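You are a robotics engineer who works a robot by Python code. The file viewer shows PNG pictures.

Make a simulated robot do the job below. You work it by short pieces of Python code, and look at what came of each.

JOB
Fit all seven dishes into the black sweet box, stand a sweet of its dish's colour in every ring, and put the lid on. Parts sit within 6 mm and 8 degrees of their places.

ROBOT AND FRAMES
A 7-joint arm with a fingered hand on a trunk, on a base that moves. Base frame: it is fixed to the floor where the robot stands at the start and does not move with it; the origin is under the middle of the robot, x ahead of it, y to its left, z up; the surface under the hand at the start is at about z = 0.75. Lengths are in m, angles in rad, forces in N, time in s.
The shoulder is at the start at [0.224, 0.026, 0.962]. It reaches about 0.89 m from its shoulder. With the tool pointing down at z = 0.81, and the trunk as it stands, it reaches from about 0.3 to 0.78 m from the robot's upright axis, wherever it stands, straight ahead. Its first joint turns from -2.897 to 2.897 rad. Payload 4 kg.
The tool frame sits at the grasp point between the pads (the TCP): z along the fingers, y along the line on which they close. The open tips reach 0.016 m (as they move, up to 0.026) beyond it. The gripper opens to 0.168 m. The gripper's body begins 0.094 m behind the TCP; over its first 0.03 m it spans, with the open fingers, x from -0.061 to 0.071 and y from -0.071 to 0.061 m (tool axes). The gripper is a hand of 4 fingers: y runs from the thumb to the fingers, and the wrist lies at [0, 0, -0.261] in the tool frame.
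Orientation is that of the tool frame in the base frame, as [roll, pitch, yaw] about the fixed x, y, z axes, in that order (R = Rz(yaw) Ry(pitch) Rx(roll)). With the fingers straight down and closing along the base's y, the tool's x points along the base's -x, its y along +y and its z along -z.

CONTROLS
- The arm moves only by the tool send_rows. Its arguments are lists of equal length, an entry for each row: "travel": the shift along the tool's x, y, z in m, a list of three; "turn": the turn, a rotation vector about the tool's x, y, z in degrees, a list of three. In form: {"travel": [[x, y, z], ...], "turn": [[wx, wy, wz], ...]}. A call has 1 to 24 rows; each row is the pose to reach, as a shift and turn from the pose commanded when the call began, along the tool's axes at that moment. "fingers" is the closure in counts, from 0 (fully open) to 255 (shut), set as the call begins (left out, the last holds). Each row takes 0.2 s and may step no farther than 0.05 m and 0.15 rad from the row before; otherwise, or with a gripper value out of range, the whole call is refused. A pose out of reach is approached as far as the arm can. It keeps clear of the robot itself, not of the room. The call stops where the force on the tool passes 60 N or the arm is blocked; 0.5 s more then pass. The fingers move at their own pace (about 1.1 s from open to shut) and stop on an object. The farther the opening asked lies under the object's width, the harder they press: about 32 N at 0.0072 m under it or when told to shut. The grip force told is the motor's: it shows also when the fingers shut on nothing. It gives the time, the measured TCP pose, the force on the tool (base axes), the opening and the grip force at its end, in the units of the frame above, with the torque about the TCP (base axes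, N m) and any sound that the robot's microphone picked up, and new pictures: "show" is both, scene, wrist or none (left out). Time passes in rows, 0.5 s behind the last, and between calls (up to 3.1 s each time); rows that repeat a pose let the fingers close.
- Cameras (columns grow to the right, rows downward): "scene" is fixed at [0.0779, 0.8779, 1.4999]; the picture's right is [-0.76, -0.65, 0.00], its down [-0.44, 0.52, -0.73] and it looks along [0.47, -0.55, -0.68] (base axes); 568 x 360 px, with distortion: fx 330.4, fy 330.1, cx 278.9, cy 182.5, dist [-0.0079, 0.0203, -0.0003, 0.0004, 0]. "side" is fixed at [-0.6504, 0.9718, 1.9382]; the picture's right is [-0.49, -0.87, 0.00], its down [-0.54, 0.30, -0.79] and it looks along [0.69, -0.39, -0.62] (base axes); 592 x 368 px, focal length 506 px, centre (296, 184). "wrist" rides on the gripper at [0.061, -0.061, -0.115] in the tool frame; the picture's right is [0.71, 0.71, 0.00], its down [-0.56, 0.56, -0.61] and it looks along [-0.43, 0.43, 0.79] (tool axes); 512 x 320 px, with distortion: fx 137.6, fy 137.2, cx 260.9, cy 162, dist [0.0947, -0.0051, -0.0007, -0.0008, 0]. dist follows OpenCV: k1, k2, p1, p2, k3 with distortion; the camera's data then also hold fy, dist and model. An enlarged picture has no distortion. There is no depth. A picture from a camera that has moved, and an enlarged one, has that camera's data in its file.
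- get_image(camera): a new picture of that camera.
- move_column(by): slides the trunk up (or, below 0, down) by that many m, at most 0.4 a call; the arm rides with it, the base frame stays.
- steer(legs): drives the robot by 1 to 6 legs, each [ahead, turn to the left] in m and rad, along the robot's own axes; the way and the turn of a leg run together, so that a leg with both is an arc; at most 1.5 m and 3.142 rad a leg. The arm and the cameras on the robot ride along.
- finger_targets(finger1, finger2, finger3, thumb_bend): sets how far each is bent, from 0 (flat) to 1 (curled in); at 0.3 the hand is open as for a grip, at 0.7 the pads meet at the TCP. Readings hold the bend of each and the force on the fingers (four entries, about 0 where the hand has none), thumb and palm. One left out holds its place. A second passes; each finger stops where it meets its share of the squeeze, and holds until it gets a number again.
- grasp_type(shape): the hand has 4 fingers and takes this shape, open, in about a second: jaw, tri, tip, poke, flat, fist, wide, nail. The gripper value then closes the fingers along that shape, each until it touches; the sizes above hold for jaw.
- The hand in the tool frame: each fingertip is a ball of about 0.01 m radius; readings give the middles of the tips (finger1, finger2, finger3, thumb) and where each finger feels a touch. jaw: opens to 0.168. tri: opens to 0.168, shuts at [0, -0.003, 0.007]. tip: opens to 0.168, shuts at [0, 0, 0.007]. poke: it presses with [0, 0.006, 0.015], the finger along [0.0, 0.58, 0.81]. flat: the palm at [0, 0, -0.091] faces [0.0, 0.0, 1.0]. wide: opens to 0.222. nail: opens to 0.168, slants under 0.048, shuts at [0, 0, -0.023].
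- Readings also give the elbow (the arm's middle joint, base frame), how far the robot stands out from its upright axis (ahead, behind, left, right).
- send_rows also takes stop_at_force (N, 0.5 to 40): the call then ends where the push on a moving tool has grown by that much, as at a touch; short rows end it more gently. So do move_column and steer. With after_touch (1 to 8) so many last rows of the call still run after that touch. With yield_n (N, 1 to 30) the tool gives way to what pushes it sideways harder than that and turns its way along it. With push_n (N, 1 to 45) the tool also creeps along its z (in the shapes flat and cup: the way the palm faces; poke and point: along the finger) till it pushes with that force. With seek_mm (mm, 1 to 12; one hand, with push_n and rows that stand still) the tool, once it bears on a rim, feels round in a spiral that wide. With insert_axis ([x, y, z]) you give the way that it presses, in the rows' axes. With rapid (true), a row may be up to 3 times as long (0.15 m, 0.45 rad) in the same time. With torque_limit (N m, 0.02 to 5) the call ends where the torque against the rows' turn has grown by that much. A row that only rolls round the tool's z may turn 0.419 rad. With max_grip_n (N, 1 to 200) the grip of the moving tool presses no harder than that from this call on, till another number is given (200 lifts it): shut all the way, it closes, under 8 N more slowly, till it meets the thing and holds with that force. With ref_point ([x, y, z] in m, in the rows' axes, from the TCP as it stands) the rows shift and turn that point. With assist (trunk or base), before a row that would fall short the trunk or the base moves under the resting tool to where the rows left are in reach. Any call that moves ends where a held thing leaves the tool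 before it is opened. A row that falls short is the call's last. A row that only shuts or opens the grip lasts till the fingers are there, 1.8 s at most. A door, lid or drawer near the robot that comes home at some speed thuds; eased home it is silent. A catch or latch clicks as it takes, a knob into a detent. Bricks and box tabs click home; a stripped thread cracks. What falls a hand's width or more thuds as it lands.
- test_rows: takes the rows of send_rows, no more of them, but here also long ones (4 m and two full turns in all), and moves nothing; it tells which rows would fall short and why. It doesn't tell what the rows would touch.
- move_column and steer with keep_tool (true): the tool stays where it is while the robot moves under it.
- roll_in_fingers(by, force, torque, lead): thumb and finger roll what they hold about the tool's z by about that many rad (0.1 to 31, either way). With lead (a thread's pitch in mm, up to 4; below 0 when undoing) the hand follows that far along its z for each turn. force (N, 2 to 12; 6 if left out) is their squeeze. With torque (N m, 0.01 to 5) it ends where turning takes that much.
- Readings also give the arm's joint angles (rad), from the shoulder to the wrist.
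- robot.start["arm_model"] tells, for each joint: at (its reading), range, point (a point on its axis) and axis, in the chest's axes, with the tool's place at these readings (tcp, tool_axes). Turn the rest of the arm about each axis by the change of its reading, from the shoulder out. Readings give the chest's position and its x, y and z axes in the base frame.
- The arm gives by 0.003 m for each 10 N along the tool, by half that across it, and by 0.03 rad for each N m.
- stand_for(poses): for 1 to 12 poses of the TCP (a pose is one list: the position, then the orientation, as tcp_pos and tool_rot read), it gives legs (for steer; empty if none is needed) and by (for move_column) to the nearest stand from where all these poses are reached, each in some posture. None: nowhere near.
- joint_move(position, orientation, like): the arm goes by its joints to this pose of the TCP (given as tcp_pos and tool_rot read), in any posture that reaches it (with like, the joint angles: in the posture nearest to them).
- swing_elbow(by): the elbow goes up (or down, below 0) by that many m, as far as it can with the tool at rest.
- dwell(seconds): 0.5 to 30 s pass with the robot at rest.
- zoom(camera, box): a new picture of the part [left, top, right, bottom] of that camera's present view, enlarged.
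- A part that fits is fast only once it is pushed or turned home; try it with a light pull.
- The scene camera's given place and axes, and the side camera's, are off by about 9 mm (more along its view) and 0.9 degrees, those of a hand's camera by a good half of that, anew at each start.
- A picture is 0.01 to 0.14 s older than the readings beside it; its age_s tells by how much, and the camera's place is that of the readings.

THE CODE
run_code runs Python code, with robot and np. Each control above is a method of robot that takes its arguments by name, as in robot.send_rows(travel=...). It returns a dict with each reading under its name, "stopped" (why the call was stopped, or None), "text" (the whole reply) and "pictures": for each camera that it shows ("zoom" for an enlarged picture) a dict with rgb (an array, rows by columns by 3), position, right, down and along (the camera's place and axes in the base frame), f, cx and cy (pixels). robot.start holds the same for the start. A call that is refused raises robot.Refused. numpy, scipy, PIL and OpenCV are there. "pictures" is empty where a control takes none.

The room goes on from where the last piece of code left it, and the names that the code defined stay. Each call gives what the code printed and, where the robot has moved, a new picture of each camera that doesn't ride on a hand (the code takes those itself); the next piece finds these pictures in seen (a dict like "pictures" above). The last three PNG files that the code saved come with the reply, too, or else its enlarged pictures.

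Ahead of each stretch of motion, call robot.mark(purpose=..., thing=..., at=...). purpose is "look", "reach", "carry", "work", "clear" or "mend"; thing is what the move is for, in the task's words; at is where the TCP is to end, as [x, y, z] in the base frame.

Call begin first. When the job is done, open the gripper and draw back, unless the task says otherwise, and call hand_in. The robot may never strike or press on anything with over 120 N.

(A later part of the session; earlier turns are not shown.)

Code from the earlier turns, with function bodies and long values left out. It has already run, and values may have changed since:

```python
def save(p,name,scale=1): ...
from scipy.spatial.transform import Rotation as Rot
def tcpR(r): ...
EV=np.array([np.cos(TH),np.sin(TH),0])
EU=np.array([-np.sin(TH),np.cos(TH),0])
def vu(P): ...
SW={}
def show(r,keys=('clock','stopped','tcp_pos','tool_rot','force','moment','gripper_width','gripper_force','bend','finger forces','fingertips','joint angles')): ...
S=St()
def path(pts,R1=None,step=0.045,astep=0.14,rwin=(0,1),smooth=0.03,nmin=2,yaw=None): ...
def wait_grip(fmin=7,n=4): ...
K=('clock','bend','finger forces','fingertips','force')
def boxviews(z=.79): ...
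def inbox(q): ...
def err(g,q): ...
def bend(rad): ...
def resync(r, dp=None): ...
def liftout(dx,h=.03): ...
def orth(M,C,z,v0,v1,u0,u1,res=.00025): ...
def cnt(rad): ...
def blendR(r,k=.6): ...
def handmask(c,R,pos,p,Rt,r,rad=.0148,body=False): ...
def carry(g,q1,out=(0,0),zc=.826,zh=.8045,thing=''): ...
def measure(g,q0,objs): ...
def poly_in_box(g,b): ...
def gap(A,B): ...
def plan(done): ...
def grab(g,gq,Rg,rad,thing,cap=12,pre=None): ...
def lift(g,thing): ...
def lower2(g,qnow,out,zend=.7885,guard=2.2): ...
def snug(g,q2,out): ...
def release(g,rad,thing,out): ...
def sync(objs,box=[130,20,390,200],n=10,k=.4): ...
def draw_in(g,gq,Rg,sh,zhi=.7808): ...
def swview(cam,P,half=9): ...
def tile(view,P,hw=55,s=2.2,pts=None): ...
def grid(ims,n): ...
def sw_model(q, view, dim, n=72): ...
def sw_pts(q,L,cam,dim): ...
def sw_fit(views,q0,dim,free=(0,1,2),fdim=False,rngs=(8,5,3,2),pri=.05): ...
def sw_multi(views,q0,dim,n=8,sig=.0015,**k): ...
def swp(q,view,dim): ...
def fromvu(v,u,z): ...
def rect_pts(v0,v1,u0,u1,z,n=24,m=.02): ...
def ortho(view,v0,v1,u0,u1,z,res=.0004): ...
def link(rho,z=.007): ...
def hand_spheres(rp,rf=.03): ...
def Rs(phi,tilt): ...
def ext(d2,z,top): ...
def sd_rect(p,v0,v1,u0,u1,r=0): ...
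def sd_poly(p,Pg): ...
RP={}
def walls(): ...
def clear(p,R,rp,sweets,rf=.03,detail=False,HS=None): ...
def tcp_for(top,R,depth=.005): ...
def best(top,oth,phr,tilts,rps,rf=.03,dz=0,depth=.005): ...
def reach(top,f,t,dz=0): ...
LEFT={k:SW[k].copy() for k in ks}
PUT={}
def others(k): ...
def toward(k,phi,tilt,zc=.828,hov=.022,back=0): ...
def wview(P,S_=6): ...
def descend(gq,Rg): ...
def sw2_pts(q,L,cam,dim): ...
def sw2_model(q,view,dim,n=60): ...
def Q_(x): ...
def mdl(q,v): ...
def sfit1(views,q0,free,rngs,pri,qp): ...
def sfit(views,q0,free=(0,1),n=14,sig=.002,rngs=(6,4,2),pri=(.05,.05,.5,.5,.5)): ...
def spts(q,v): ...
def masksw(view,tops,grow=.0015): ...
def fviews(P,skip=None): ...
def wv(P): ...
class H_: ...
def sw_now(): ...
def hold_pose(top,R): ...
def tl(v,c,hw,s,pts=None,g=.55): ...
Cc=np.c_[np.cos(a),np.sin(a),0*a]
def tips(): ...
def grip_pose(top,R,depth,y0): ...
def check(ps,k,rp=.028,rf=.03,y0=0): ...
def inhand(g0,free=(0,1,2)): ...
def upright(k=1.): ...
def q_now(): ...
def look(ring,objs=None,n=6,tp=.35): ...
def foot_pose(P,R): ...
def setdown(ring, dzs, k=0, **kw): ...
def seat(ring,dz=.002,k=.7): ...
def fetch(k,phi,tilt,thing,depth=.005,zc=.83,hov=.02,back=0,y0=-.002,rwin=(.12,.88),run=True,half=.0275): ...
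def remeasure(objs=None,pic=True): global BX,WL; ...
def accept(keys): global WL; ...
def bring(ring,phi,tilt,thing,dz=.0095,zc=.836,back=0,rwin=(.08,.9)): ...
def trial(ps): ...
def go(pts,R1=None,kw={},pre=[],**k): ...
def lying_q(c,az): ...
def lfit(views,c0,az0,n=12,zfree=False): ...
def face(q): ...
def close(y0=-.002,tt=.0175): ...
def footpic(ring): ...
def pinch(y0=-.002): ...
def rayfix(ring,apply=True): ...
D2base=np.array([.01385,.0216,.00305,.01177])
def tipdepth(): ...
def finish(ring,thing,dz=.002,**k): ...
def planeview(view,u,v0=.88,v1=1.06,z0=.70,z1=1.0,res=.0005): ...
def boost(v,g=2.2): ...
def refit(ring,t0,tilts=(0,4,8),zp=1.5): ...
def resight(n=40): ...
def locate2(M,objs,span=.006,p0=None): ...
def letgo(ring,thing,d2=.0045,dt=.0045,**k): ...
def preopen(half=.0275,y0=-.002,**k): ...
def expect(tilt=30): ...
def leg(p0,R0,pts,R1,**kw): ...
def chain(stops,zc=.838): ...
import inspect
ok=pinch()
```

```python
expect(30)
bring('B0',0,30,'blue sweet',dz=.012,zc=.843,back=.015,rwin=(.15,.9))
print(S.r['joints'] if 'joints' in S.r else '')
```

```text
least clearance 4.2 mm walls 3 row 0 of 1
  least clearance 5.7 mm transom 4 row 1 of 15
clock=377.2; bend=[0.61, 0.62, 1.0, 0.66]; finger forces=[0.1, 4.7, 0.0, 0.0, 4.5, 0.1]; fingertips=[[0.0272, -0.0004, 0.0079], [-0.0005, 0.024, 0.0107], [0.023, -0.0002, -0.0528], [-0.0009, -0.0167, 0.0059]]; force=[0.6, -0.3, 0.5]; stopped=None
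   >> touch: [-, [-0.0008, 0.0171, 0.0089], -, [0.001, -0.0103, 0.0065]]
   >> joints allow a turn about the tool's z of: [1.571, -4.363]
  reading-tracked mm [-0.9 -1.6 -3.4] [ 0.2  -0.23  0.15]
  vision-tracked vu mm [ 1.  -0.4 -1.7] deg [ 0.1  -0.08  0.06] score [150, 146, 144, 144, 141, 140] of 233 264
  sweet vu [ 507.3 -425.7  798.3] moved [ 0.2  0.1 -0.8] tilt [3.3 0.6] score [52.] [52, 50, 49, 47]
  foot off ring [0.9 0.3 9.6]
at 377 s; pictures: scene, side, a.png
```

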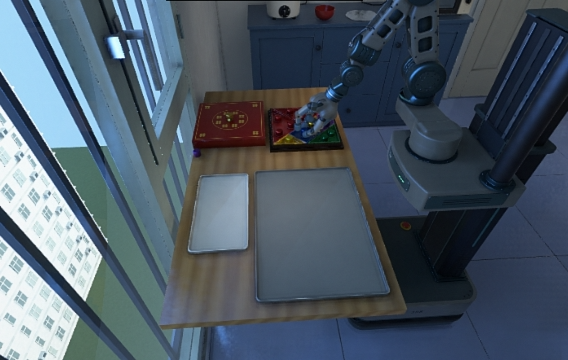

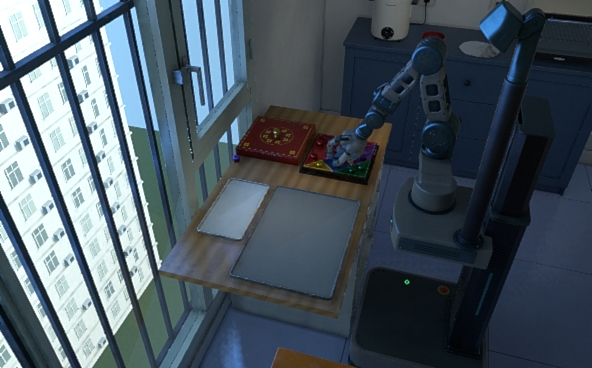

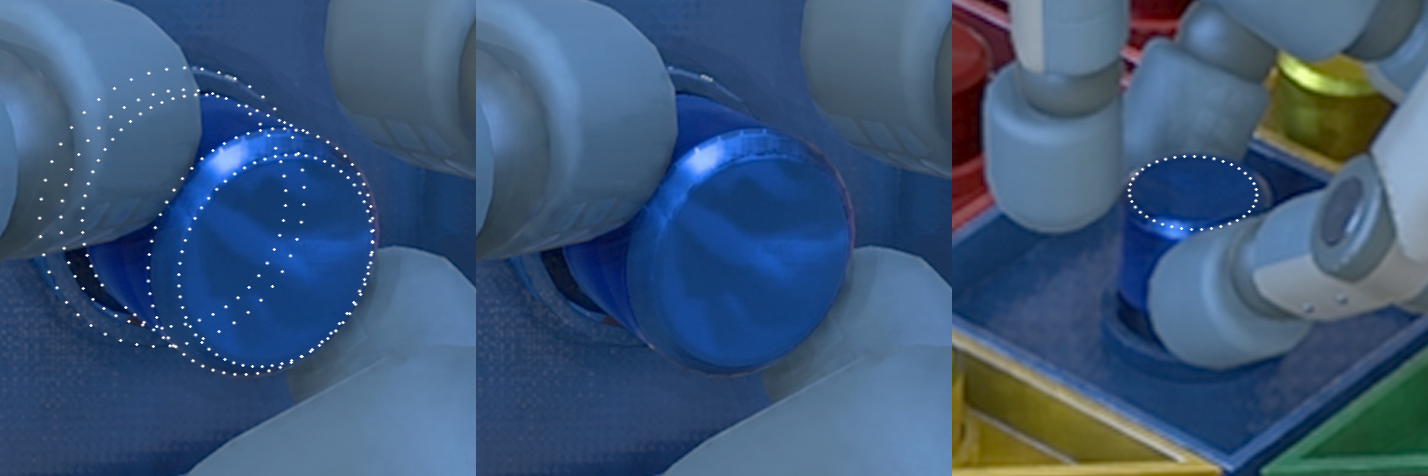

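```python
setdown('B0',(.0088,.008,.0074),k=.75); look('B0')
```

```text
clock=377.9; bend=[0.61, 0.62, 1.0, 0.66]; finger forces=[0.0, 4.7, 0.1, 0.0, 4.6, 0.0]; fingertips=[[0.0272, -0.0004, 0.0079], [-0.0005, 0.024, 0.0107], [0.023, -0.0002, -0.0528], [-0.0009, -0.0167, 0.0059]]; force=[0.6, -0.8, 0.4]; stopped=None; tcp_pos=[0.6507, 0.0459, 0.7937]
   >> touch: [-, [-0.0009, 0.0167, 0.0086], -, [0.0015, -0.0097, 0.0072]]
   >> joints allow a turn about the tool's z of: [1.571, -4.363]
  vision-tracked vu mm [0.4 0.1 0.4] deg [ 0.02  0.08 -0.16] score [169, 168, 168, 168, 168, 138] of 256 274
  sweet vu [ 506.8 -425.4  796.5] moved [ 0.3 -0.2  0. ] tilt [-1.5 -0.4] score [53.] [53, 51, 50, 48]
  foot off ring [ 0.9 -1.   7.8]
at 378 s; pictures: scene, side, a.png
```

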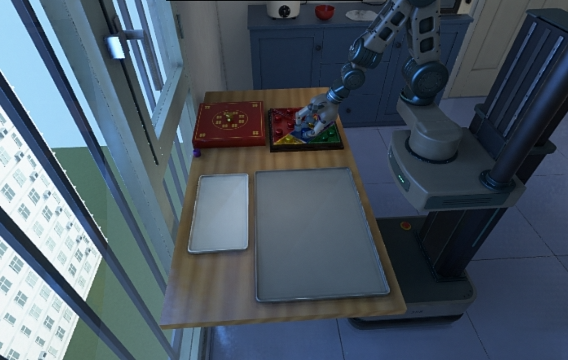

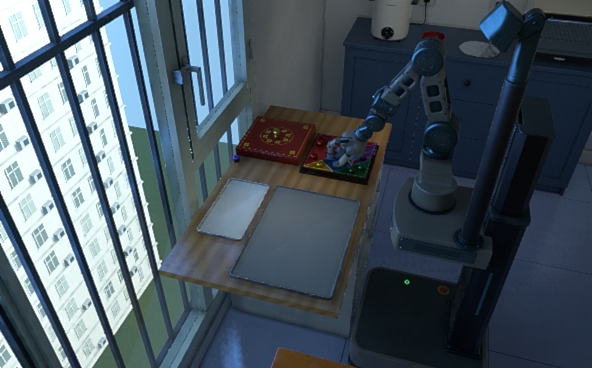

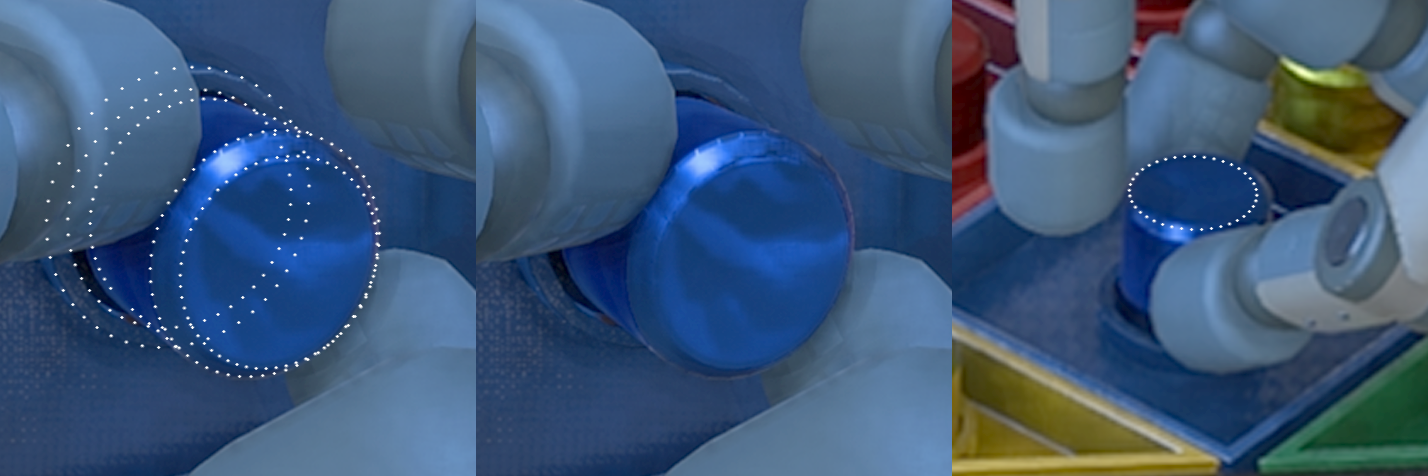

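```python
footpic('B0')
```

```text
at 378 s; pictures: a.png
```

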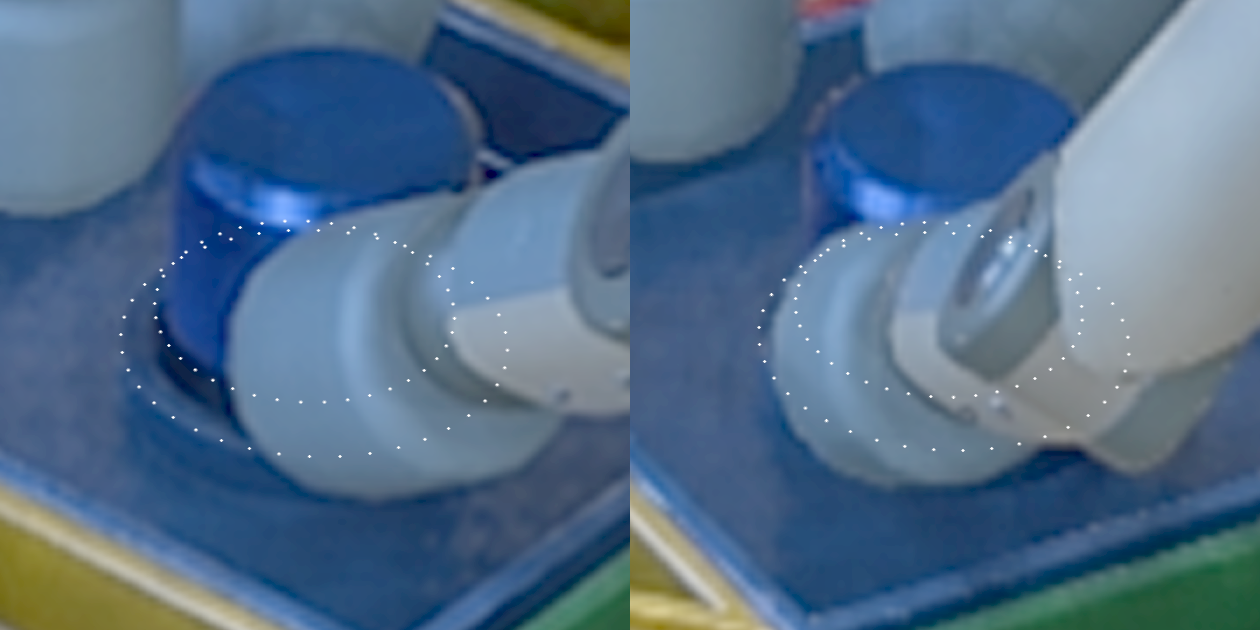

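```python
H_.n=S.R.T@np.array([0,0,1.])
finish('B0','blue sweet',.002,d2=.005,dt=.005)
```

```text
clock=379.2; bend=[0.61, 0.62, 1.0, 0.66]; finger forces=[0.0, 5.4, 0.1, 0.0, 4.5, 0.0]; fingertips=[[0.0272, -0.0004, 0.0079], [-0.0005, 0.024, 0.0107], [0.023, -0.0002, -0.0528], [0.0005, -0.0163, 0.0057]]; force=[1.3, -0.2, 1.4]; stopped=None; tcp_pos=[0.6502, 0.0471, 0.7892]
   >> touch: [-, [-0.0005, 0.0171, 0.0091], -, [0.0008, -0.0086, 0.0074]]
   >> joints allow a turn about the tool's z of: [1.571, -4.363]
  vision-tracked vu mm [-0.1 -0.4  0.6] deg [-0.1   0.04  0.08] score [153, 153, 149, 149, 149, 131] of 236 260
  sweet vu [ 506.2 -426.   791.3] moved [ 0.2 -0.5 -0.1] tilt [-1.3  0.1] score [52.] [52, 52, 52, 52]
  foot off ring [ 0.1 -1.6  2.6]
clock=380.5; bend=[0.61, 0.62, 1.0, 0.64]; finger forces=[0.1, 2.1, 0.0, 0.0, 0.1, 0.0]; fingertips=[[0.0272, -0.0004, 0.0079], [-0.0005, 0.024, 0.0107], [0.023, -0.0002, -0.0528], [-0.0005, -0.0209, 0.0062]]; force=[2.2, -1.8, 1.5]
   >> mean force: [0.85, -0.81, 1.0]
   >> touch: [-, [-0.0011, 0.0156, 0.0086], -, -]
  sweet vu [ 506.4 -425.7  789.9] moved [ 0.3 -0.8  0. ] tilt [0. 0.] score [45.] [45, 43, 38, 34]
  off ring [ 0.3 -0.8  1.2]
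at 381 s; pictures: scene, side, a.png
```

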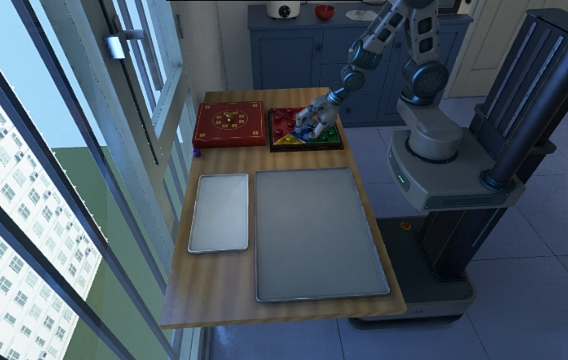

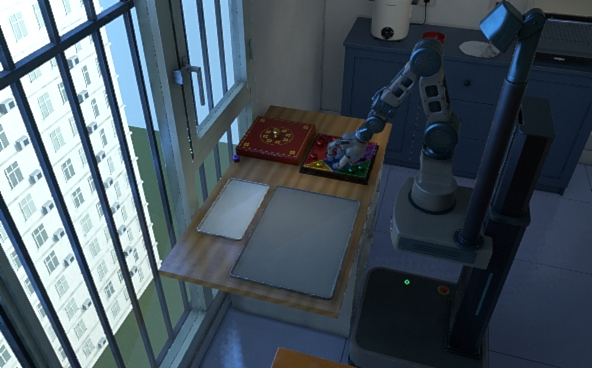

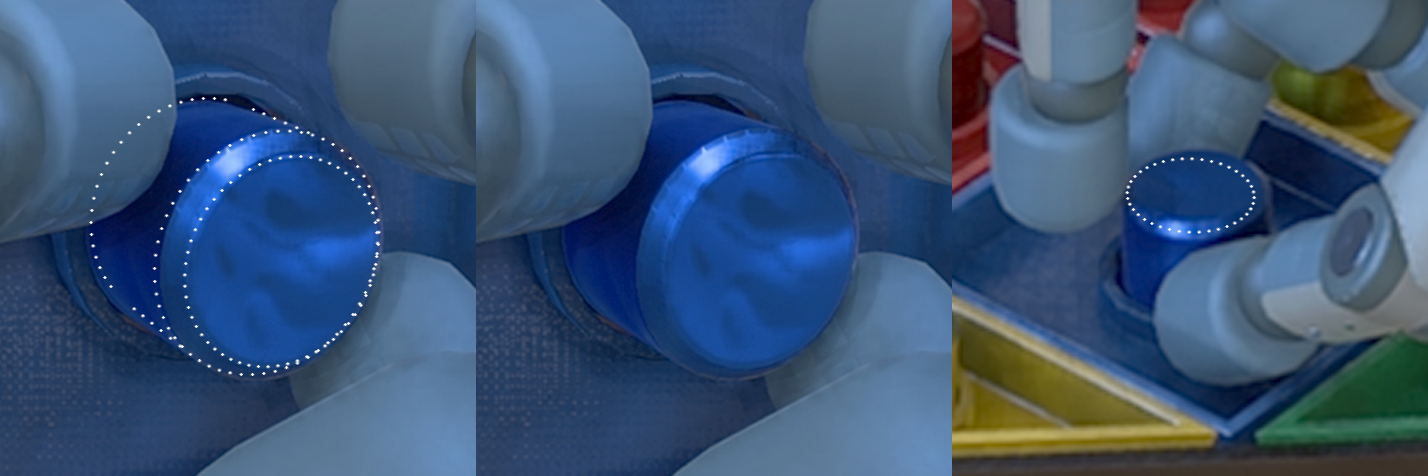

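```python
r=robot.finger_targets(finger2=bend(.0295));S.r=r;show(r,K)
W=wv(RP['B0']);V=fviews(RP['B0']);c=RP['B0']-[0,0,.008]
q=sfit([boost(W)],RP['B0']+[0,0,.0012],free=(0,1),n=14,sig=.001,rngs=(4,3,2));PUT['B0']=np.r_[q[:2],.7897]
save(np.hstack([tl(W,c,140,1.7,pts=spts(q,W),g=.62),tl(W,c,140,1.7,g=.62),tl(V[0],c,70,3.4,pts=Cc*.0115+PUT['B0'],g=.62)]),'a.png');print(LEFT)
```

```text
clock=381.9; bend=[0.61, 0.58, 1.0, 0.64]; finger forces=[0.1, 0.0, 0.1, 0.0, 0.0, 0.0]; fingertips=[[0.0272, -0.0004, 0.0079], [0.0, 0.0334, 0.0096], [0.023, -0.0002, -0.0528], [0.0005, -0.023, 0.0073]]; force=[-0.6, -0.3, 0.0]
   >> mean force: [0.53, -0.37, 0.02]
  sweet vu [ 504.5 -425.7  789.9] moved [-1.6 -0.8  0. ] tilt [0. 0.] score [67.] [67, 65, 46, 36]
{'p1': array([0.8945, 0.3686, 0.7743])}
at 382 s; pictures: scene, side, a.png
```

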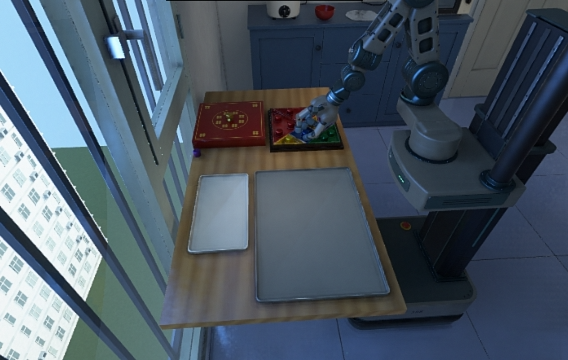

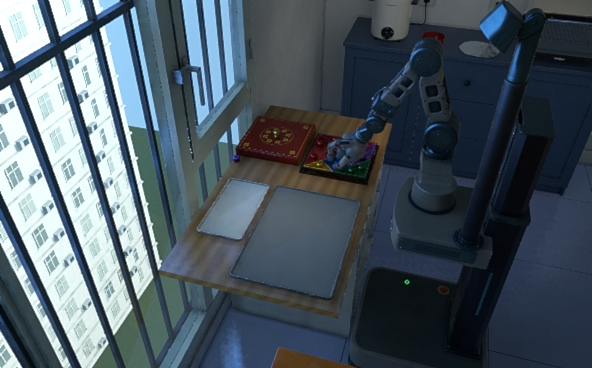

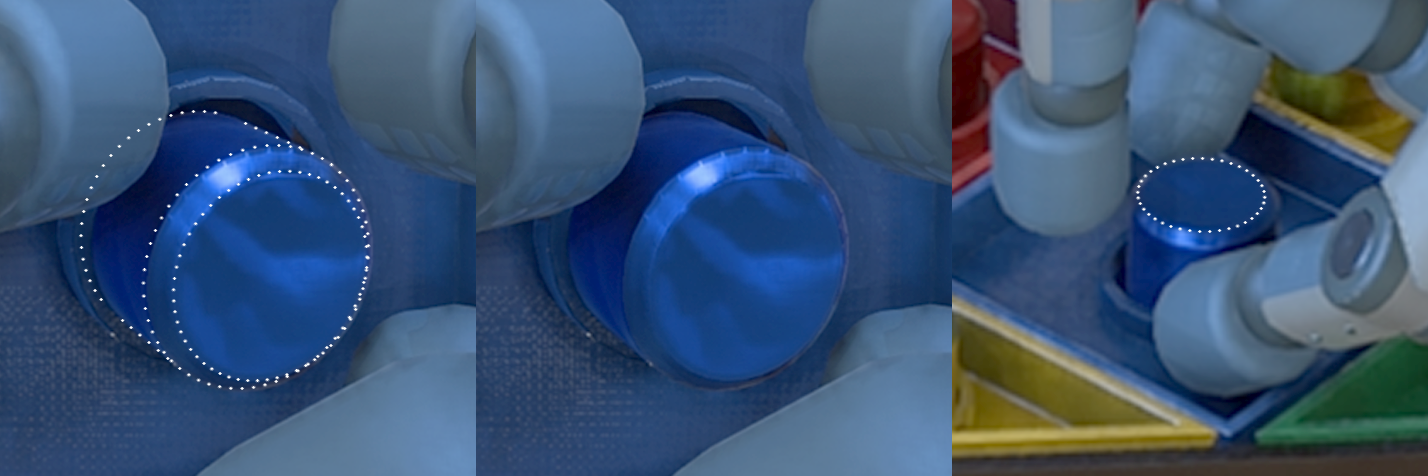

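```python
o=best(SW['p1'],others('p1'),range(-70,-20,3),[30,33,35,37,39,41],[.0225,.0275],rf=H_.rf,depth=.0056)
for x in o[:14]: print(x, chain([(SW['p1'],x[1],x[2])])[:80])
o=best(RP['P0'],others('p1'),range(-130,60,4),[30,34,37,40],[.0225,.026],rf=H_.rf,depth=.0056)
for x in o[:12]: print(x)
print(H_.rf)
```

```text
(np.float64(6.3), -46, 41, 'lid', 1) every row is in reach
(np.float64(4.6), -43, 41, 'lid', 1) every row is in reach
(np.float64(4.2), -43, 39, 'lid', 1) every row is in reach
(np.float64(3.6), -43, 37, 'transom', 4) every row is in reach
(np.float64(3.6), -46, 39, 'transom', 4) every row is in reach
(np.float64(3.3), -49, 41, 'transom', 4) every row is in reach
(np.float64(2.7), -40, 41, 'lid', 1) every row is in reach
(np.float64(2.3), -40, 39, 'lid', 1) every row is in reach
(np.float64(2.0), -40, 37, 'lid', 1) every row is in reach
(np.float64(1.6), -40, 35, 'lid', 1) every row is in reach
(np.float64(0.7), -37, 41, 'lid', 1) every row is in reach
(np.float64(0.4), -37, 39, 'lid', 1) every row is in reach
(np.float64(0.3), -46, 37, 'transom', 4) every row is in reach
(np.float64(0.2), -49, 39, 'transom', 4) every row is in reach
(np.float64(0.9), -30, 30, 'walls', 1)
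(np.float64(0.1), -34, 30, 'walls', 1)
(np.float64(0.0), -30, 34, 'P1', 3)
(np.float64(-0.2), -26, 30, 'P1', 3)
(np.float64(-0.4), -34, 34, 'walls', 1)
(np.float64(-0.8), -34, 37, 'walls', 1)
(np.float64(-0.9), -30, 37, 'P1', 3)
(np.float64(-1.0), -26, 34, 'P1', 3)
(np.float64(-1.1), -38, 30, 'walls', 1)
(np.float64(-1.2), -34, 40, 'walls', 1)
(np.float64(-1.3), -22, 30, 'P1', 3)
(np.float64(-1.4), -38, 34, 'walls', 1)
0.028
at 382 s; pictures: scene, side
```

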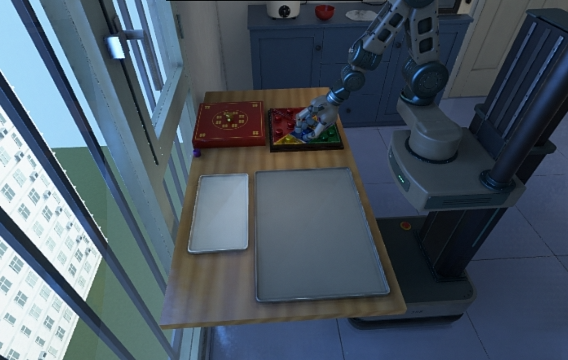

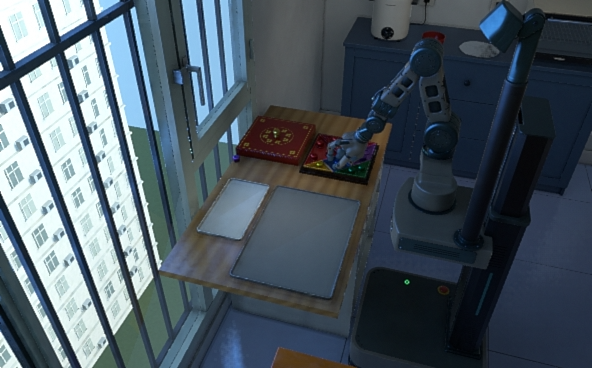

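```python
for t in (34,36,38):
    print(t,best(RP['P0'],others('p1'),range(-44,-20,2),[t],[.0225,.025],rf=H_.rf,depth=.0056,dz=.002)[:3])
for f,t in ((-43,37),(-44,38),(-45,39),(-44,39)):
    print(f,t);fetch('p1',f,t,'purple sweet',depth=.0056,zc=.838,back=.02,run=False,half=.0265,hov=.016)
print(vu(RP['P0']),vu(PUT['P1']))
```

```text
34 [(np.float64(2.0), -32, 34, 'walls', 1), (np.float64(1.8), -30, 34, 'P1', 3), (np.float64(1.5), -34, 34, 'walls', 1)]
36 [(np.float64(1.7), -32, 36, 'walls', 1), (np.float64(1.3), -34, 36, 'walls', 1), (np.float64(1.3), -30, 36, 'P1', 3)]
38 [(np.float64(1.3), -32, 38, 'P1', 3), (np.float64(1.1), -34, 38, 'walls', 1), (np.float64(0.8), -30, 38, 'P1', 3)]
-43 37
  least clearance 4.2 mm lid 1 row 0 of 1
  least clearance -0.2 mm lid 1 row 11 of 12
not run
-44 38
  least clearance 5.0 mm lid 1 row 0 of 1
  least clearance 0.4 mm lid 1 row 11 of 12
not run
-45 39
  least clearance 5.8 mm lid 1 row 0 of 1
  least clearance 1.0 mm lid 1 row 11 of 12
not run
-44 39
  least clearance 5.2 mm lid 1 row 0 of 1
  least clearance 0.5 mm lid 1 row 11 of 12
not run
[ 0.413  -0.5415  0.7887] [ 0.4135 -0.4854  0.7895]
at 382 s; pictures: none, as the robot has not moved
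```

```python
src=inspect.getsource(fetch).replace("half=.0275):","half=.0275,off=np.zeros(3)):").replace("gq+[0,0,hov]+.3*bk]","gq+[0,0,hov]+.3*bk+off]").replace("np.r_[gq[:2],zc]+bk,","np.r_[gq[:2],zc]+bk+off,")
exec(src)
EU3=np.r_[EU[:2],0];EV3=np.r_[EV[:2],0]
for hov,ou in ((.016,.005),(.02,.004),(.02,.006),(.024,.003)):
    print(hov,ou);fetch('p1',-44,38,'purple sweet',depth=.0056,zc=.838,back=.025,run=False,half=.0265,hov=hov,off=ou*EU3)
```

```text
0.016 0.005
  least clearance 5.0 mm lid 1 row 0 of 1
  least clearance 1.2 mm transom 4 row 10 of 12
not run
0.02 0.004
  least clearance 5.0 mm lid 1 row 0 of 1
  least clearance 0.5 mm transom 4 row 10 of 12
not run
0.02 0.006
  least clearance 5.0 mm lid 1 row 0 of 1
  least clearance 0.5 mm transom 4 row 10 of 12
not run
0.024 0.003
  least clearance 5.0 mm lid 1 row 0 of 1
  least clearance 0.9 mm transom 4 row 10 of 12
not run
at 382 s; pictures: none, as the robot has not moved
```

```python
for zc,back,hov,ou,ov in ((.83,.04,.016,.005,.005),(.826,.045,.016,.005,.007),(.83,.05,.018,.004,.008)):
    print(zc,back,hov,ou,ov);fetch('p1',-44,38,'purple sweet',depth=.0056,zc=zc,back=back,run=False,half=.0265,hov=hov,off=ou*EU3+ov*EV3)
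Rg=Rs(-44,38);gq=grip_pose(SW['p1'],Rg,.0056,-.002)
for dz in (0,.008,.016,.024,.035,.05,.07):
    print(dz,[ (round(c[0]*1000,1),c[1]) for c in [clear(gq+[0,0,dz]-b*EV3,Rg,.0265,others('p1'),rf=H_.rf,detail=True) for b in (0,.005,.01,.02,.03)]])
```

```text
0.83 0.04 0.016 0.005 0.005
  least clearance 5.0 mm lid 1 row 0 of 1
  least clearance 3.2 mm transom 4 row 10 of 12
not run
0.826 0.045 0.016 0.005 0.007
  least clearance 5.0 mm lid 1 row 0 of 1
  least clearance 4.1 mm transom 4 row 10 of 12
not run
0.83 0.05 0.018 0.004 0.008
  least clearance 5.0 mm lid 1 row 0 of 1
  least clearance 3.4 mm transom 4 row 10 of 12
not run
0 [(np.float64(3.8), 'lid'), (np.float64(3.8), 'lid'), (np.float64(3.8), 'lid'), (np.float64(3.8), 'lid'), (np.float64(3.8), 'lid')]
0.008 [(np.float64(4.1), 'lid'), (np.float64(4.1), 'lid'), (np.float64(4.1), 'lid'), (np.float64(4.1), 'lid'), (np.float64(4.1), 'lid')]
0.016 [(np.float64(4.7), 'lid'), (np.float64(4.7), 'lid'), (np.float64(4.7), 'lid'), (np.float64(4.7), 'lid'), (np.float64(4.7), 'lid')]
0.024 [(np.float64(4.7), 'transom'), (np.float64(4.7), 'transom'), (np.float64(4.7), 'transom'), (np.float64(6.7), 'lid'), (np.float64(6.7), 'lid')]
0.035 [(np.float64(-6.3), 'transom'), (np.float64(-6.3), 'transom'), (np.float64(-1.4), 'transom'), (np.float64(8.6), 'transom'), (np.float64(12.1), 'lid')]
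0.05 [(np.float64(-11.4), 'transom'), (np.float64(-6.4), 'transom'), (np.float64(-1.4), 'transom'), (np.float64(8.6), 'transom'), (np.float64(18.6), 'transom')]
0.07 [(np.float64(-11.4), 'transom'), (np.float64(-6.4), 'transom'), (np.float64(-1.4), 'transom'), (np.float64(8.6), 'transom'), (np.float64(18.6), 'transom')]
at 382 s; pictures: none, as the robot has not moved
```

```python
fetch('p1',-44,38,'purple sweet',depth=.0056,zc=.828,back=.048,half=.0265,hov=.016,off=.005*EU3+.007*EV3)
print(S.r['joint angles'] if 'joint angles' in S.r else [k for k in S.r])
```

```text
least clearance 5.0 mm lid 1 row 0 of 1
  least clearance 4.1 mm transom 4 row 10 of 12
clock=385.0; bend=[0.61, 0.6, 1.0, 0.64]; finger forces=[0.0, 0.0, 0.0, 0.1, 0.1, 0.0]; fingertips=[[0.0272, -0.0004, 0.0079], [-0.0002, 0.03, 0.0069], [0.023, -0.0002, -0.0528], [0.0005, -0.023, 0.0073]]; force=[0.9, -0.7, 1.0]; stopped=None
   >> joints allow a turn about the tool's z of: [0.873, -5.061]
  reading-tracked mm [-4.  -4.4 -0.1] [-0.34  0.01  0.18]
clock=385.9; fingertips=[[0.0272, -0.0004, 0.0079], [0.0001, 0.0237, 0.0076], [0.023, -0.0002, -0.0528], [-0.0003, -0.0288, 0.0068]]
   >> mean force: [-0.25, -0.07, -0.17]
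   80 [ 0.4 -0.  -0.7]
   79 [ 0.4 -0.  -0.6]
   79 [ 0.4 -0.  -0.6]
  reading-tracked [-3.3 -5.1 -2.2]
[0.62, -0.845, 1.077, 1.054, 0.635, 0.511, 2.1]
at 386 s; pictures: scene, side, b.png
```

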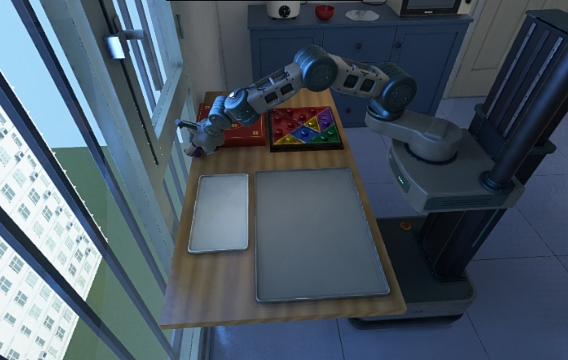

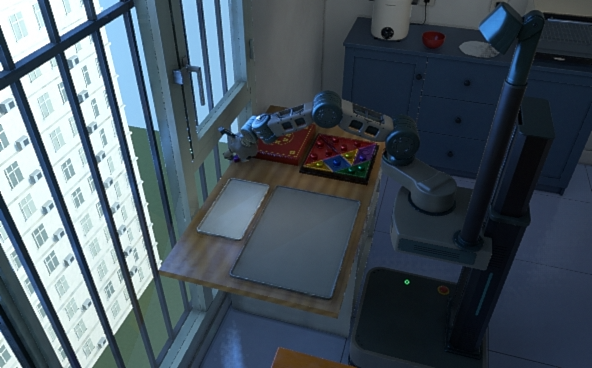

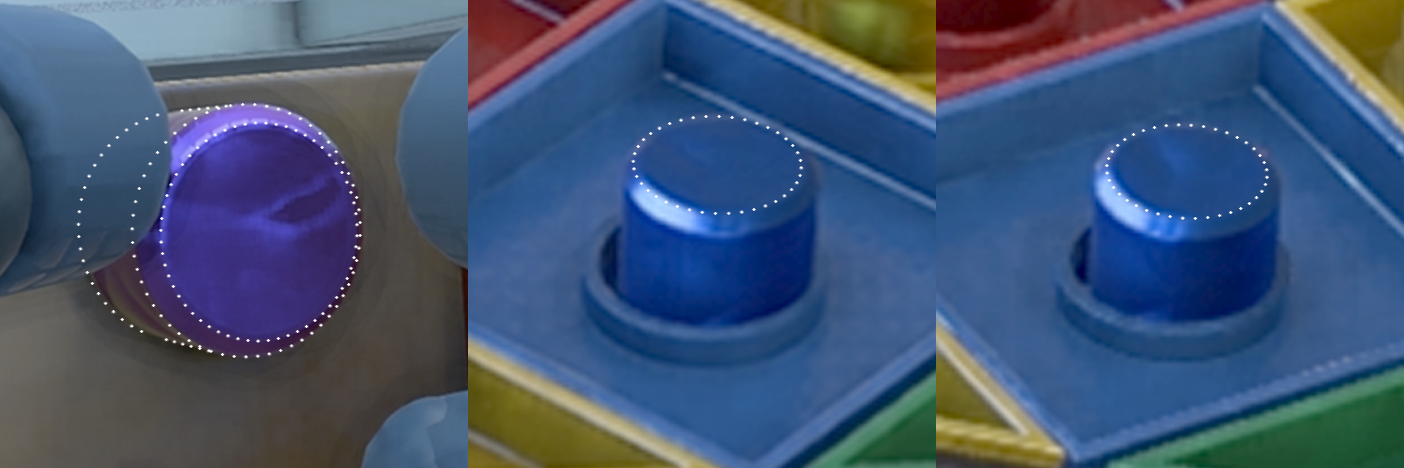

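```python
H_.depth=.006
ok=pinch();print(ok)
```

```text
clock=387.2; bend=[0.61, 0.63, 1.0, 0.61]; finger forces=[0.0, 0.0, 0.0, 0.1, 0.0, 0.0]; fingertips=[[0.0272, -0.0004, 0.0079], [0.0001, 0.0237, 0.0076], [0.023, -0.0002, -0.0528], [-0.0003, -0.0288, 0.0068]]; force=[-0.2, 0.1, 0.2]
   >> joints allow a turn about the tool's z of: [0.873, -5.061]
clock=388.3; bend=[0.61, 0.63, 1.0, 0.65]; finger forces=[0.0, 3.3, 0.0, 0.1, 3.8, 0.0]; fingertips=[[0.0272, -0.0004, 0.0079], [0.0003, 0.0222, 0.0099], [0.023, -0.0002, -0.0528], [0.0001, -0.019, 0.0065]]; force=[-0.4, 1.2, 2.2]; tcp_pos=[0.8876, 0.3636, 0.7732]
   >> mean force: [-0.08, 0.23, 0.6]
   >> touch: [-, [0.0, 0.0153, 0.0093], -, [0.0, -0.0106, 0.0072]]
  sweet vu [ 896.5 -360.4  774.4] moved [-0.1 -0.5  0.1] tilt [ 0.9 -1.3] score [63.] [62, 61, 61, 61]
  in hand [4.  2.  2.4]
True
at 388 s; pictures: scene, side, a.png
```

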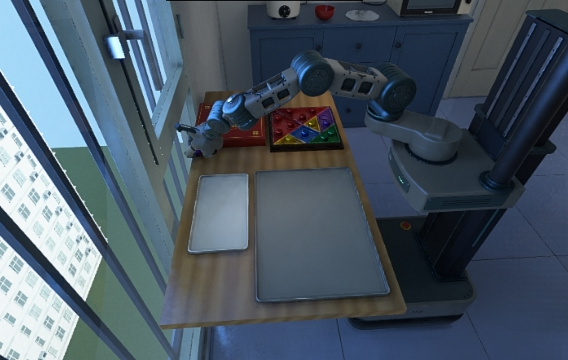

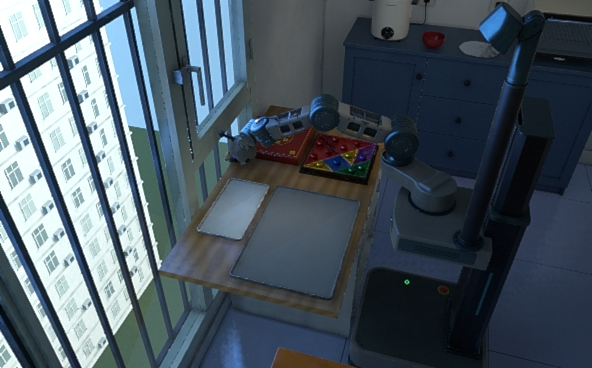

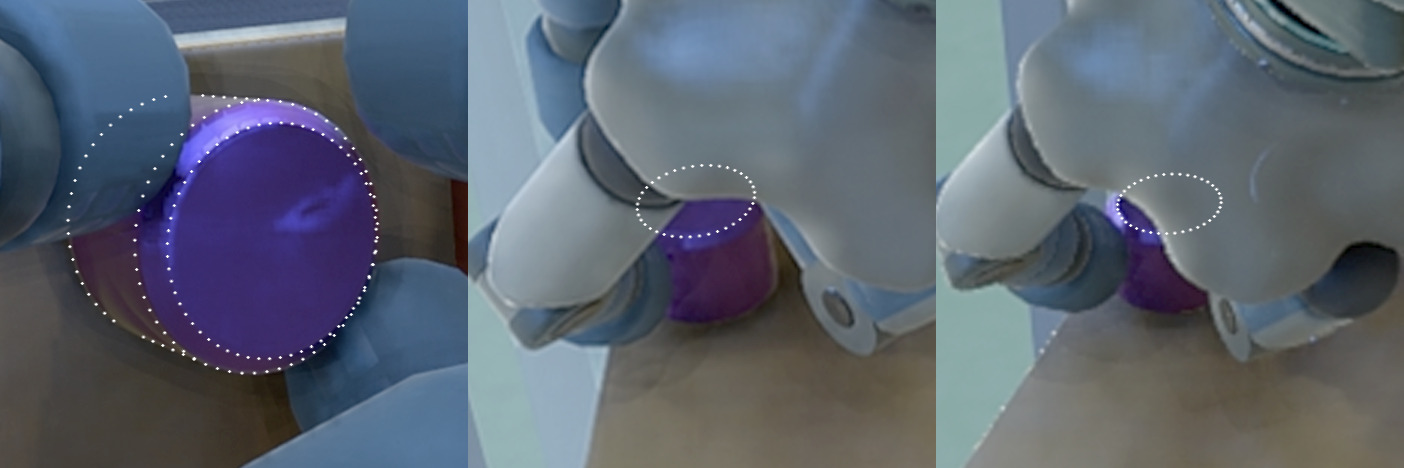

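```python
r=robot.finger_targets(finger2=bend(.0125),thumb_bend=bend(.0177));S.r=r;show(r,K)
expect(38)
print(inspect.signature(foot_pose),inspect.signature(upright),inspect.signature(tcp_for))
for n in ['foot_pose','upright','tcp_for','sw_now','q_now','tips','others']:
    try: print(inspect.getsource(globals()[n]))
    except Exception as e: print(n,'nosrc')
import dis
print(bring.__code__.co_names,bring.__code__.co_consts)
```

```text
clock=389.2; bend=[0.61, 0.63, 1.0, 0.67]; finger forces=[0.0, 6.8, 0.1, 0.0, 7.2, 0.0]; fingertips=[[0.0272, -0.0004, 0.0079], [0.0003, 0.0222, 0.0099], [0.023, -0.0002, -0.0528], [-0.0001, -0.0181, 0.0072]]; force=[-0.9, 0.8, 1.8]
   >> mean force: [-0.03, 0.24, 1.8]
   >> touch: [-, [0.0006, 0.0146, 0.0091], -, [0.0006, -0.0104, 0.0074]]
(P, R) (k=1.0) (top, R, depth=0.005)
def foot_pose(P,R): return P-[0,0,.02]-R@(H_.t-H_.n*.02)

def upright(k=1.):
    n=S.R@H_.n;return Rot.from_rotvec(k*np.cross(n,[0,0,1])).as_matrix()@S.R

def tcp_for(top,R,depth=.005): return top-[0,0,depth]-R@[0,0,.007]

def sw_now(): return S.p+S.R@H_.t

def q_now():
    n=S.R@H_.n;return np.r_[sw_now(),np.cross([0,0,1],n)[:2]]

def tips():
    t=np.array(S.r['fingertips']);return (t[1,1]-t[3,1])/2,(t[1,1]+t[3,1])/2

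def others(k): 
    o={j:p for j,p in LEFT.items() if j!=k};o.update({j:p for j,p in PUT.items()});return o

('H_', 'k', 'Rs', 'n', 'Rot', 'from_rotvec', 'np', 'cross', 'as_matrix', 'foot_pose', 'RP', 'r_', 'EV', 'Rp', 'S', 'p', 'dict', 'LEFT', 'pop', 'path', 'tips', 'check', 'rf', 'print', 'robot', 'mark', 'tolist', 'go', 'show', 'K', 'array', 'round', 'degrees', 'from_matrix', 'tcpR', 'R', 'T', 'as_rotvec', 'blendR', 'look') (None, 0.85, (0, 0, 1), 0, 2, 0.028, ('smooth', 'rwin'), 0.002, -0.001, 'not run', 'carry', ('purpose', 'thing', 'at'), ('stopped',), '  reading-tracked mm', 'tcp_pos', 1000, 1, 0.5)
at 389 s; pictures: scene, side
```

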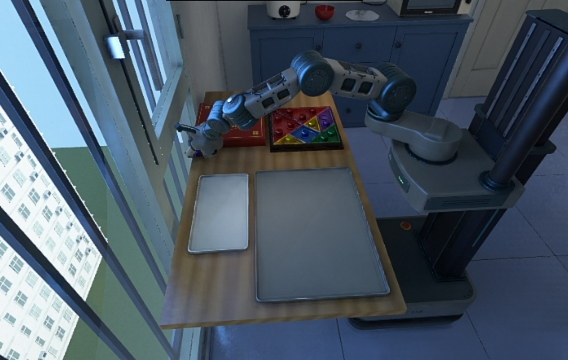

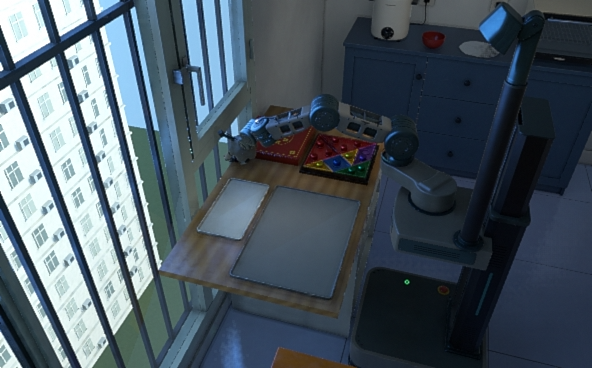

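```python
def plan_last(phi,tilt,k=.85,dz=.012,zc=.84,back=.06):
    R=Rs(phi,tilt);n=R@H_.n;R=Rot.from_rotvec(k*np.cross(n,[0,0,1])).as_matrix()@R
    pe=foot_pose(RP['P0']+[0,0,dz],R)
    pts=[S.p+[0,0,.014]-.002*EV3+.002*EU3,np.r_[S.p[:2],zc-.004]-back*EV3+.004*EU3,np.r_[pe[:2],zc],pe]
    ps=path(pts,R,smooth=.025,rwin=(.2,.9));rp,yy=tips()
    check(ps,'p1',rp,H_.rf,yy);check(ps[:4],'p1',rp,H_.rf,yy)
    check([(foot_pose(RP['P0']+[0,0,.0025],R),R)],'p1',rp,H_.rf,yy);check([(foot_pose(RP['P0']+[0,0,.0025],R),R)],'p1',rp+.0035,H_.rf,yy)
    print('  lean',np.degrees(np.arccos((R@H_.n)[2])).round(1),trial(ps)[:60]);return pts,R
for f,t,k in ((-32,38,.85),(-32,35,.6),(-36,35,.6),(-34,34,.5),(-38,38,.85)):
    print(f,t,k);plan_last(f,t,k)
```

```text
-32 38 0.85
  least clearance 6.3 mm P1 3 row 15 of 16
  least clearance 8.7 mm lid 1 row 0 of 4
  least clearance -1.2 mm P1 3 row 0 of 1
  least clearance -2.3 mm P1 3 row 0 of 1
  lean 0.8 every row is in reach
fingertips at the last pose, as now be
-32 35 0.6
  least clearance 7.5 mm P1 3 row 15 of 16
  least clearance 8.7 mm lid 1 row 0 of 4
  least clearance 0.2 mm P1 3 row 0 of 1
  least clearance -0.9 mm P1 3 row 0 of 1
  lean 2.5 every row is in reach
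fingertips at the last pose, as now be
-36 35 0.6
  least clearance 8.5 mm walls 3 row 15 of 16
  least clearance 8.7 mm lid 1 row 0 of 4
  least clearance 1.6 mm P1 3 row 0 of 1
  least clearance 0.8 mm P1 3 row 0 of 1
  lean 2.5 every row is in reach
fingertips at the last pose, as now be
-34 34 0.5
  least clearance 8.7 mm P1 3 row 15 of 16
  least clearance 8.7 mm lid 1 row 0 of 4
  least clearance 1.5 mm P1 3 row 0 of 1
  least clearance 0.6 mm P1 3 row 0 of 1
  lean 3.4 every row is in reach
fingertips at the last pose, as now be
-38 38 0.85
  least clearance 7.7 mm walls 3 row 15 of 16
  least clearance 8.7 mm lid 1 row 0 of 4
  least clearance 1.2 mm P1 3 row 0 of 1
  least clearance 0.4 mm P1 3 row 0 of 1
  lean 0.8 every row is in reach
fingertips at the last pose, as now be
at 389 s; pictures: scene, side
```

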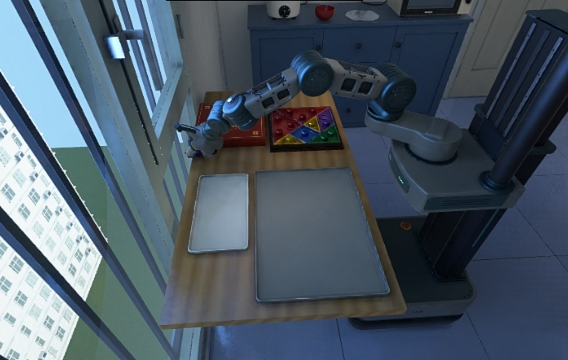

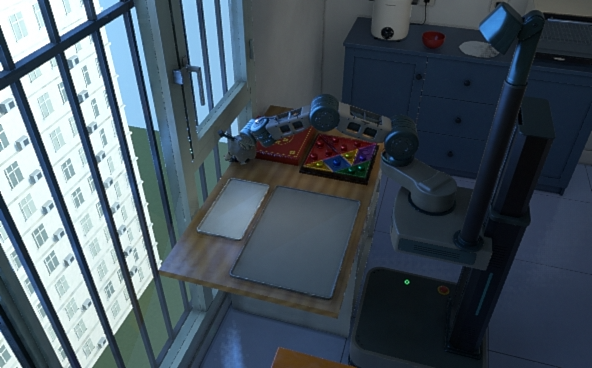

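```python
import io,contextlib
def cl_last(phi,tilt,k,d=.0035,dz=.0025):
    R=Rs(phi,tilt);n=R@H_.n;R=Rot.from_rotvec(k*np.cross(n,[0,0,1])).as_matrix()@R;rp,yy=tips()
    with contextlib.redirect_stdout(io.StringIO()) as f:
        c=check([(foot_pose(RP['P0']+[0,0,dz],R),R)],'p1',rp+d,H_.rf,yy)
    return round(c*1000,1),f.getvalue().split()[4:6],np.degrees(np.arccos((R@H_.n)[2])).round(1)
for t,k in ((38,.85),(35,.85),(35,.6),(32,.6),(30,.7)):
    print(t,k,[(f,)+cl_last(f,t,k) for f in (-36,-39,-42,-45,-50)])
```

```text
38 0.85 [(-36, np.float64(-0.6), ['P1', '3'], np.float64(0.8)), (-39, np.float64(0.7), ['walls', '3'], np.float64(0.8)), (-42, np.float64(-0.3), ['walls', '3'], np.float64(0.8)), (-45, np.float64(-1.3), ['walls', '3'], np.float64(0.8)), (-50, np.float64(-2.8), ['walls', '3'], np.float64(0.8))]
35 0.85 [(-36, np.float64(-0.4), ['P1', '3'], np.float64(1.0)), (-39, np.float64(0.6), ['walls', '3'], np.float64(1.0)), (-42, np.float64(-0.4), ['walls', '3'], np.float64(1.0)), (-45, np.float64(-1.4), ['walls', '3'], np.float64(1.0)), (-50, np.float64(-2.9), ['walls', '3'], np.float64(1.0))]
35 0.6 [(-36, np.float64(0.8), ['P1', '3'], np.float64(2.5)), (-39, np.float64(0.8), ['walls', '3'], np.float64(2.5)), (-42, np.float64(-0.2), ['walls', '3'], np.float64(2.5)), (-45, np.float64(-1.1), ['walls', '3'], np.float64(2.5)), (-50, np.float64(-2.6), ['walls', '3'], np.float64(2.5))]
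32 0.6 [(-36, np.float64(1.4), ['P1', '3'], np.float64(3.3)), (-39, np.float64(0.6), ['walls', '3'], np.float64(3.3)), (-42, np.float64(-0.4), ['walls', '3'], np.float64(3.3)), (-45, np.float64(-1.3), ['walls', '3'], np.float64(3.3)), (-50, np.float64(-2.7), ['walls', '3'], np.float64(3.3))]
30 0.7 [(-36, np.float64(1.1), ['P1', '3'], np.float64(2.9)), (-39, np.float64(0.4), ['walls', '3'], np.float64(2.9)), (-42, np.float64(-0.6), ['walls', '3'], np.float64(2.9)), (-45, np.float64(-1.5), ['walls', '3'], np.float64(2.9)), (-50, np.float64(-2.9), ['walls', '3'], np.float64(2.9))]
at 389 s; pictures: none, as the robot has not moved
```

```python
pts,R=plan_last(-36.5,34,.6,dz=.0125)
LEFT.pop('p1',None)
robot.mark(purpose='carry',thing='purple sweet',at=pts[-1].tolist())
r=go(pts,R,smooth=.025,rwin=(.2,.9));show(r,K+('stopped',))
print('  reading-tracked mm',((np.array(r['tcp_pos'])-S.p)*1000).round(1),np.degrees(Rot.from_matrix(tcpR(r)@S.R.T).as_rotvec()).round(2))
blendR(r,.5);look('P0')
```

```text
least clearance 8.6 mm walls 3 row 15 of 16
  least clearance 8.7 mm lid 1 row 0 of 4
  least clearance 2.0 mm P1 3 row 0 of 1
  least clearance 1.2 mm P1 3 row 0 of 1
  lean 2.7 every row is in reach
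fingertips at the last pose, as now be
clock=392.9; bend=[0.61, 0.63, 1.0, 0.67]; finger forces=[0.1, 6.4, 0.0, 0.1, 6.5, 0.0]; fingertips=[[0.0272, -0.0004, 0.0079], [-0.0005, 0.0226, 0.0101], [0.023, -0.0002, -0.0528], [-0.0002, -0.017, 0.0075]]; force=[0.1, -0.4, -0.1]; stopped=None
   >> touch: [-, [0.0001, 0.0158, 0.0086], -, [0.0005, -0.0098, 0.0079]]
   >> joints allow a turn about the tool's z of: [0.698, -4.887]
  reading-tracked mm [-3.8 -1.3 -2.9] [ 0.18 -0.03 -0.11]
  vision-tracked vu mm [ 0.3  0.7 -1.7] deg [ 0.07 -0.21 -0.04] score [135, 135, 135, 111, 107, 102] of 207 229
  sweet vu [ 414.3 -541.   800.4] moved [1.2 0.9 0.9] tilt [1.7 1.6] score [56.] [56, 55, 55, 55]
  foot off ring [ 0.8  1.1 11.7]
at 393 s; pictures: scene, side, a.png
```

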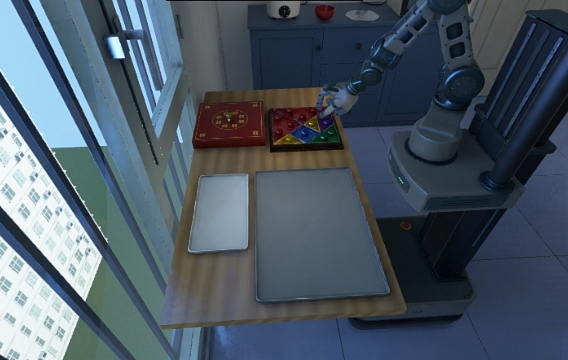

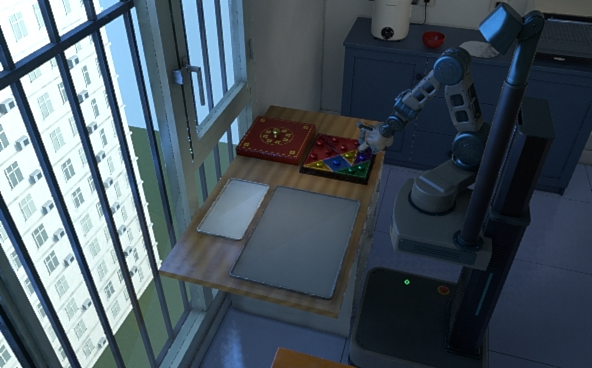

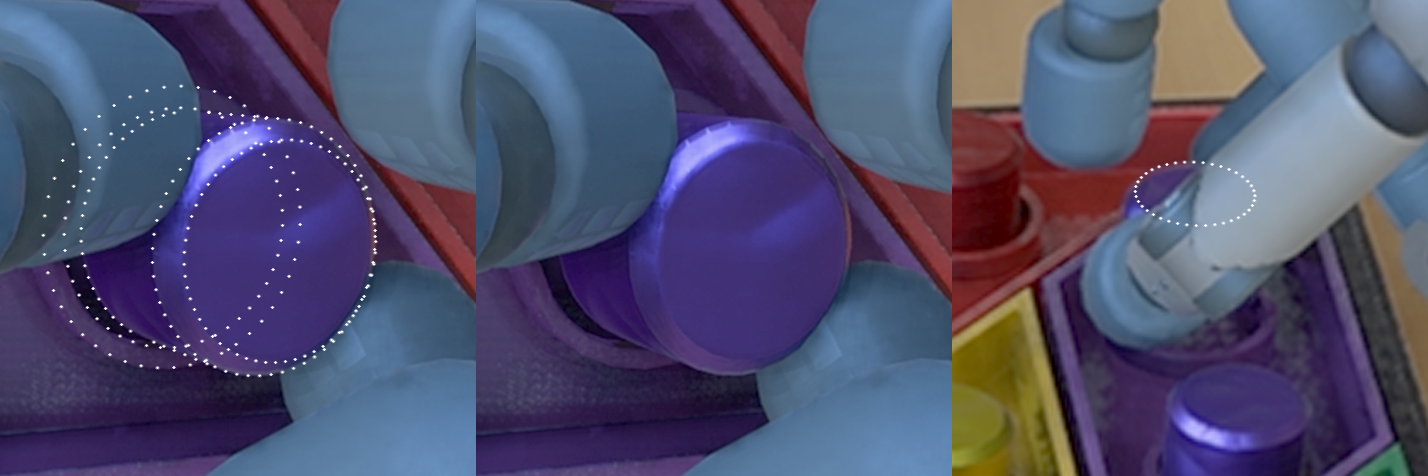

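```python
setdown('P0',(.0102,.009,.008,.0074),k=0); look('P0')
```

```text
clock=393.7; bend=[0.61, 0.63, 1.0, 0.67]; finger forces=[0.0, 6.3, 0.0, 0.0, 6.4, 0.1]; fingertips=[[0.0272, -0.0004, 0.0079], [-0.0005, 0.0226, 0.0101], [0.023, -0.0002, -0.0528], [-0.0002, -0.017, 0.0075]]; force=[0.6, -0.1, 0.2]; stopped=None; tcp_pos=[0.6658, -0.1014, 0.794]
   >> touch: [-, [0.0006, 0.0161, 0.009], -, [0.0, -0.0099, 0.0083]]
   >> joints allow a turn about the tool's z of: [0.698, -4.887]
  vision-tracked vu mm [-0.4 -0.7 -0.2] deg [ 0.06  0.06 -0.07] score [130, 130, 130, 105, 101, 100] of 208 225
  sweet vu [ 413.2 -542.8  796.1] moved [0.  0.  0.1] tilt [1.6 1.8] score [59.] [58, 58, 58, 58]
  foot off ring [-0.4 -0.8  7.4]
at 394 s; pictures: scene, side, a.png
```

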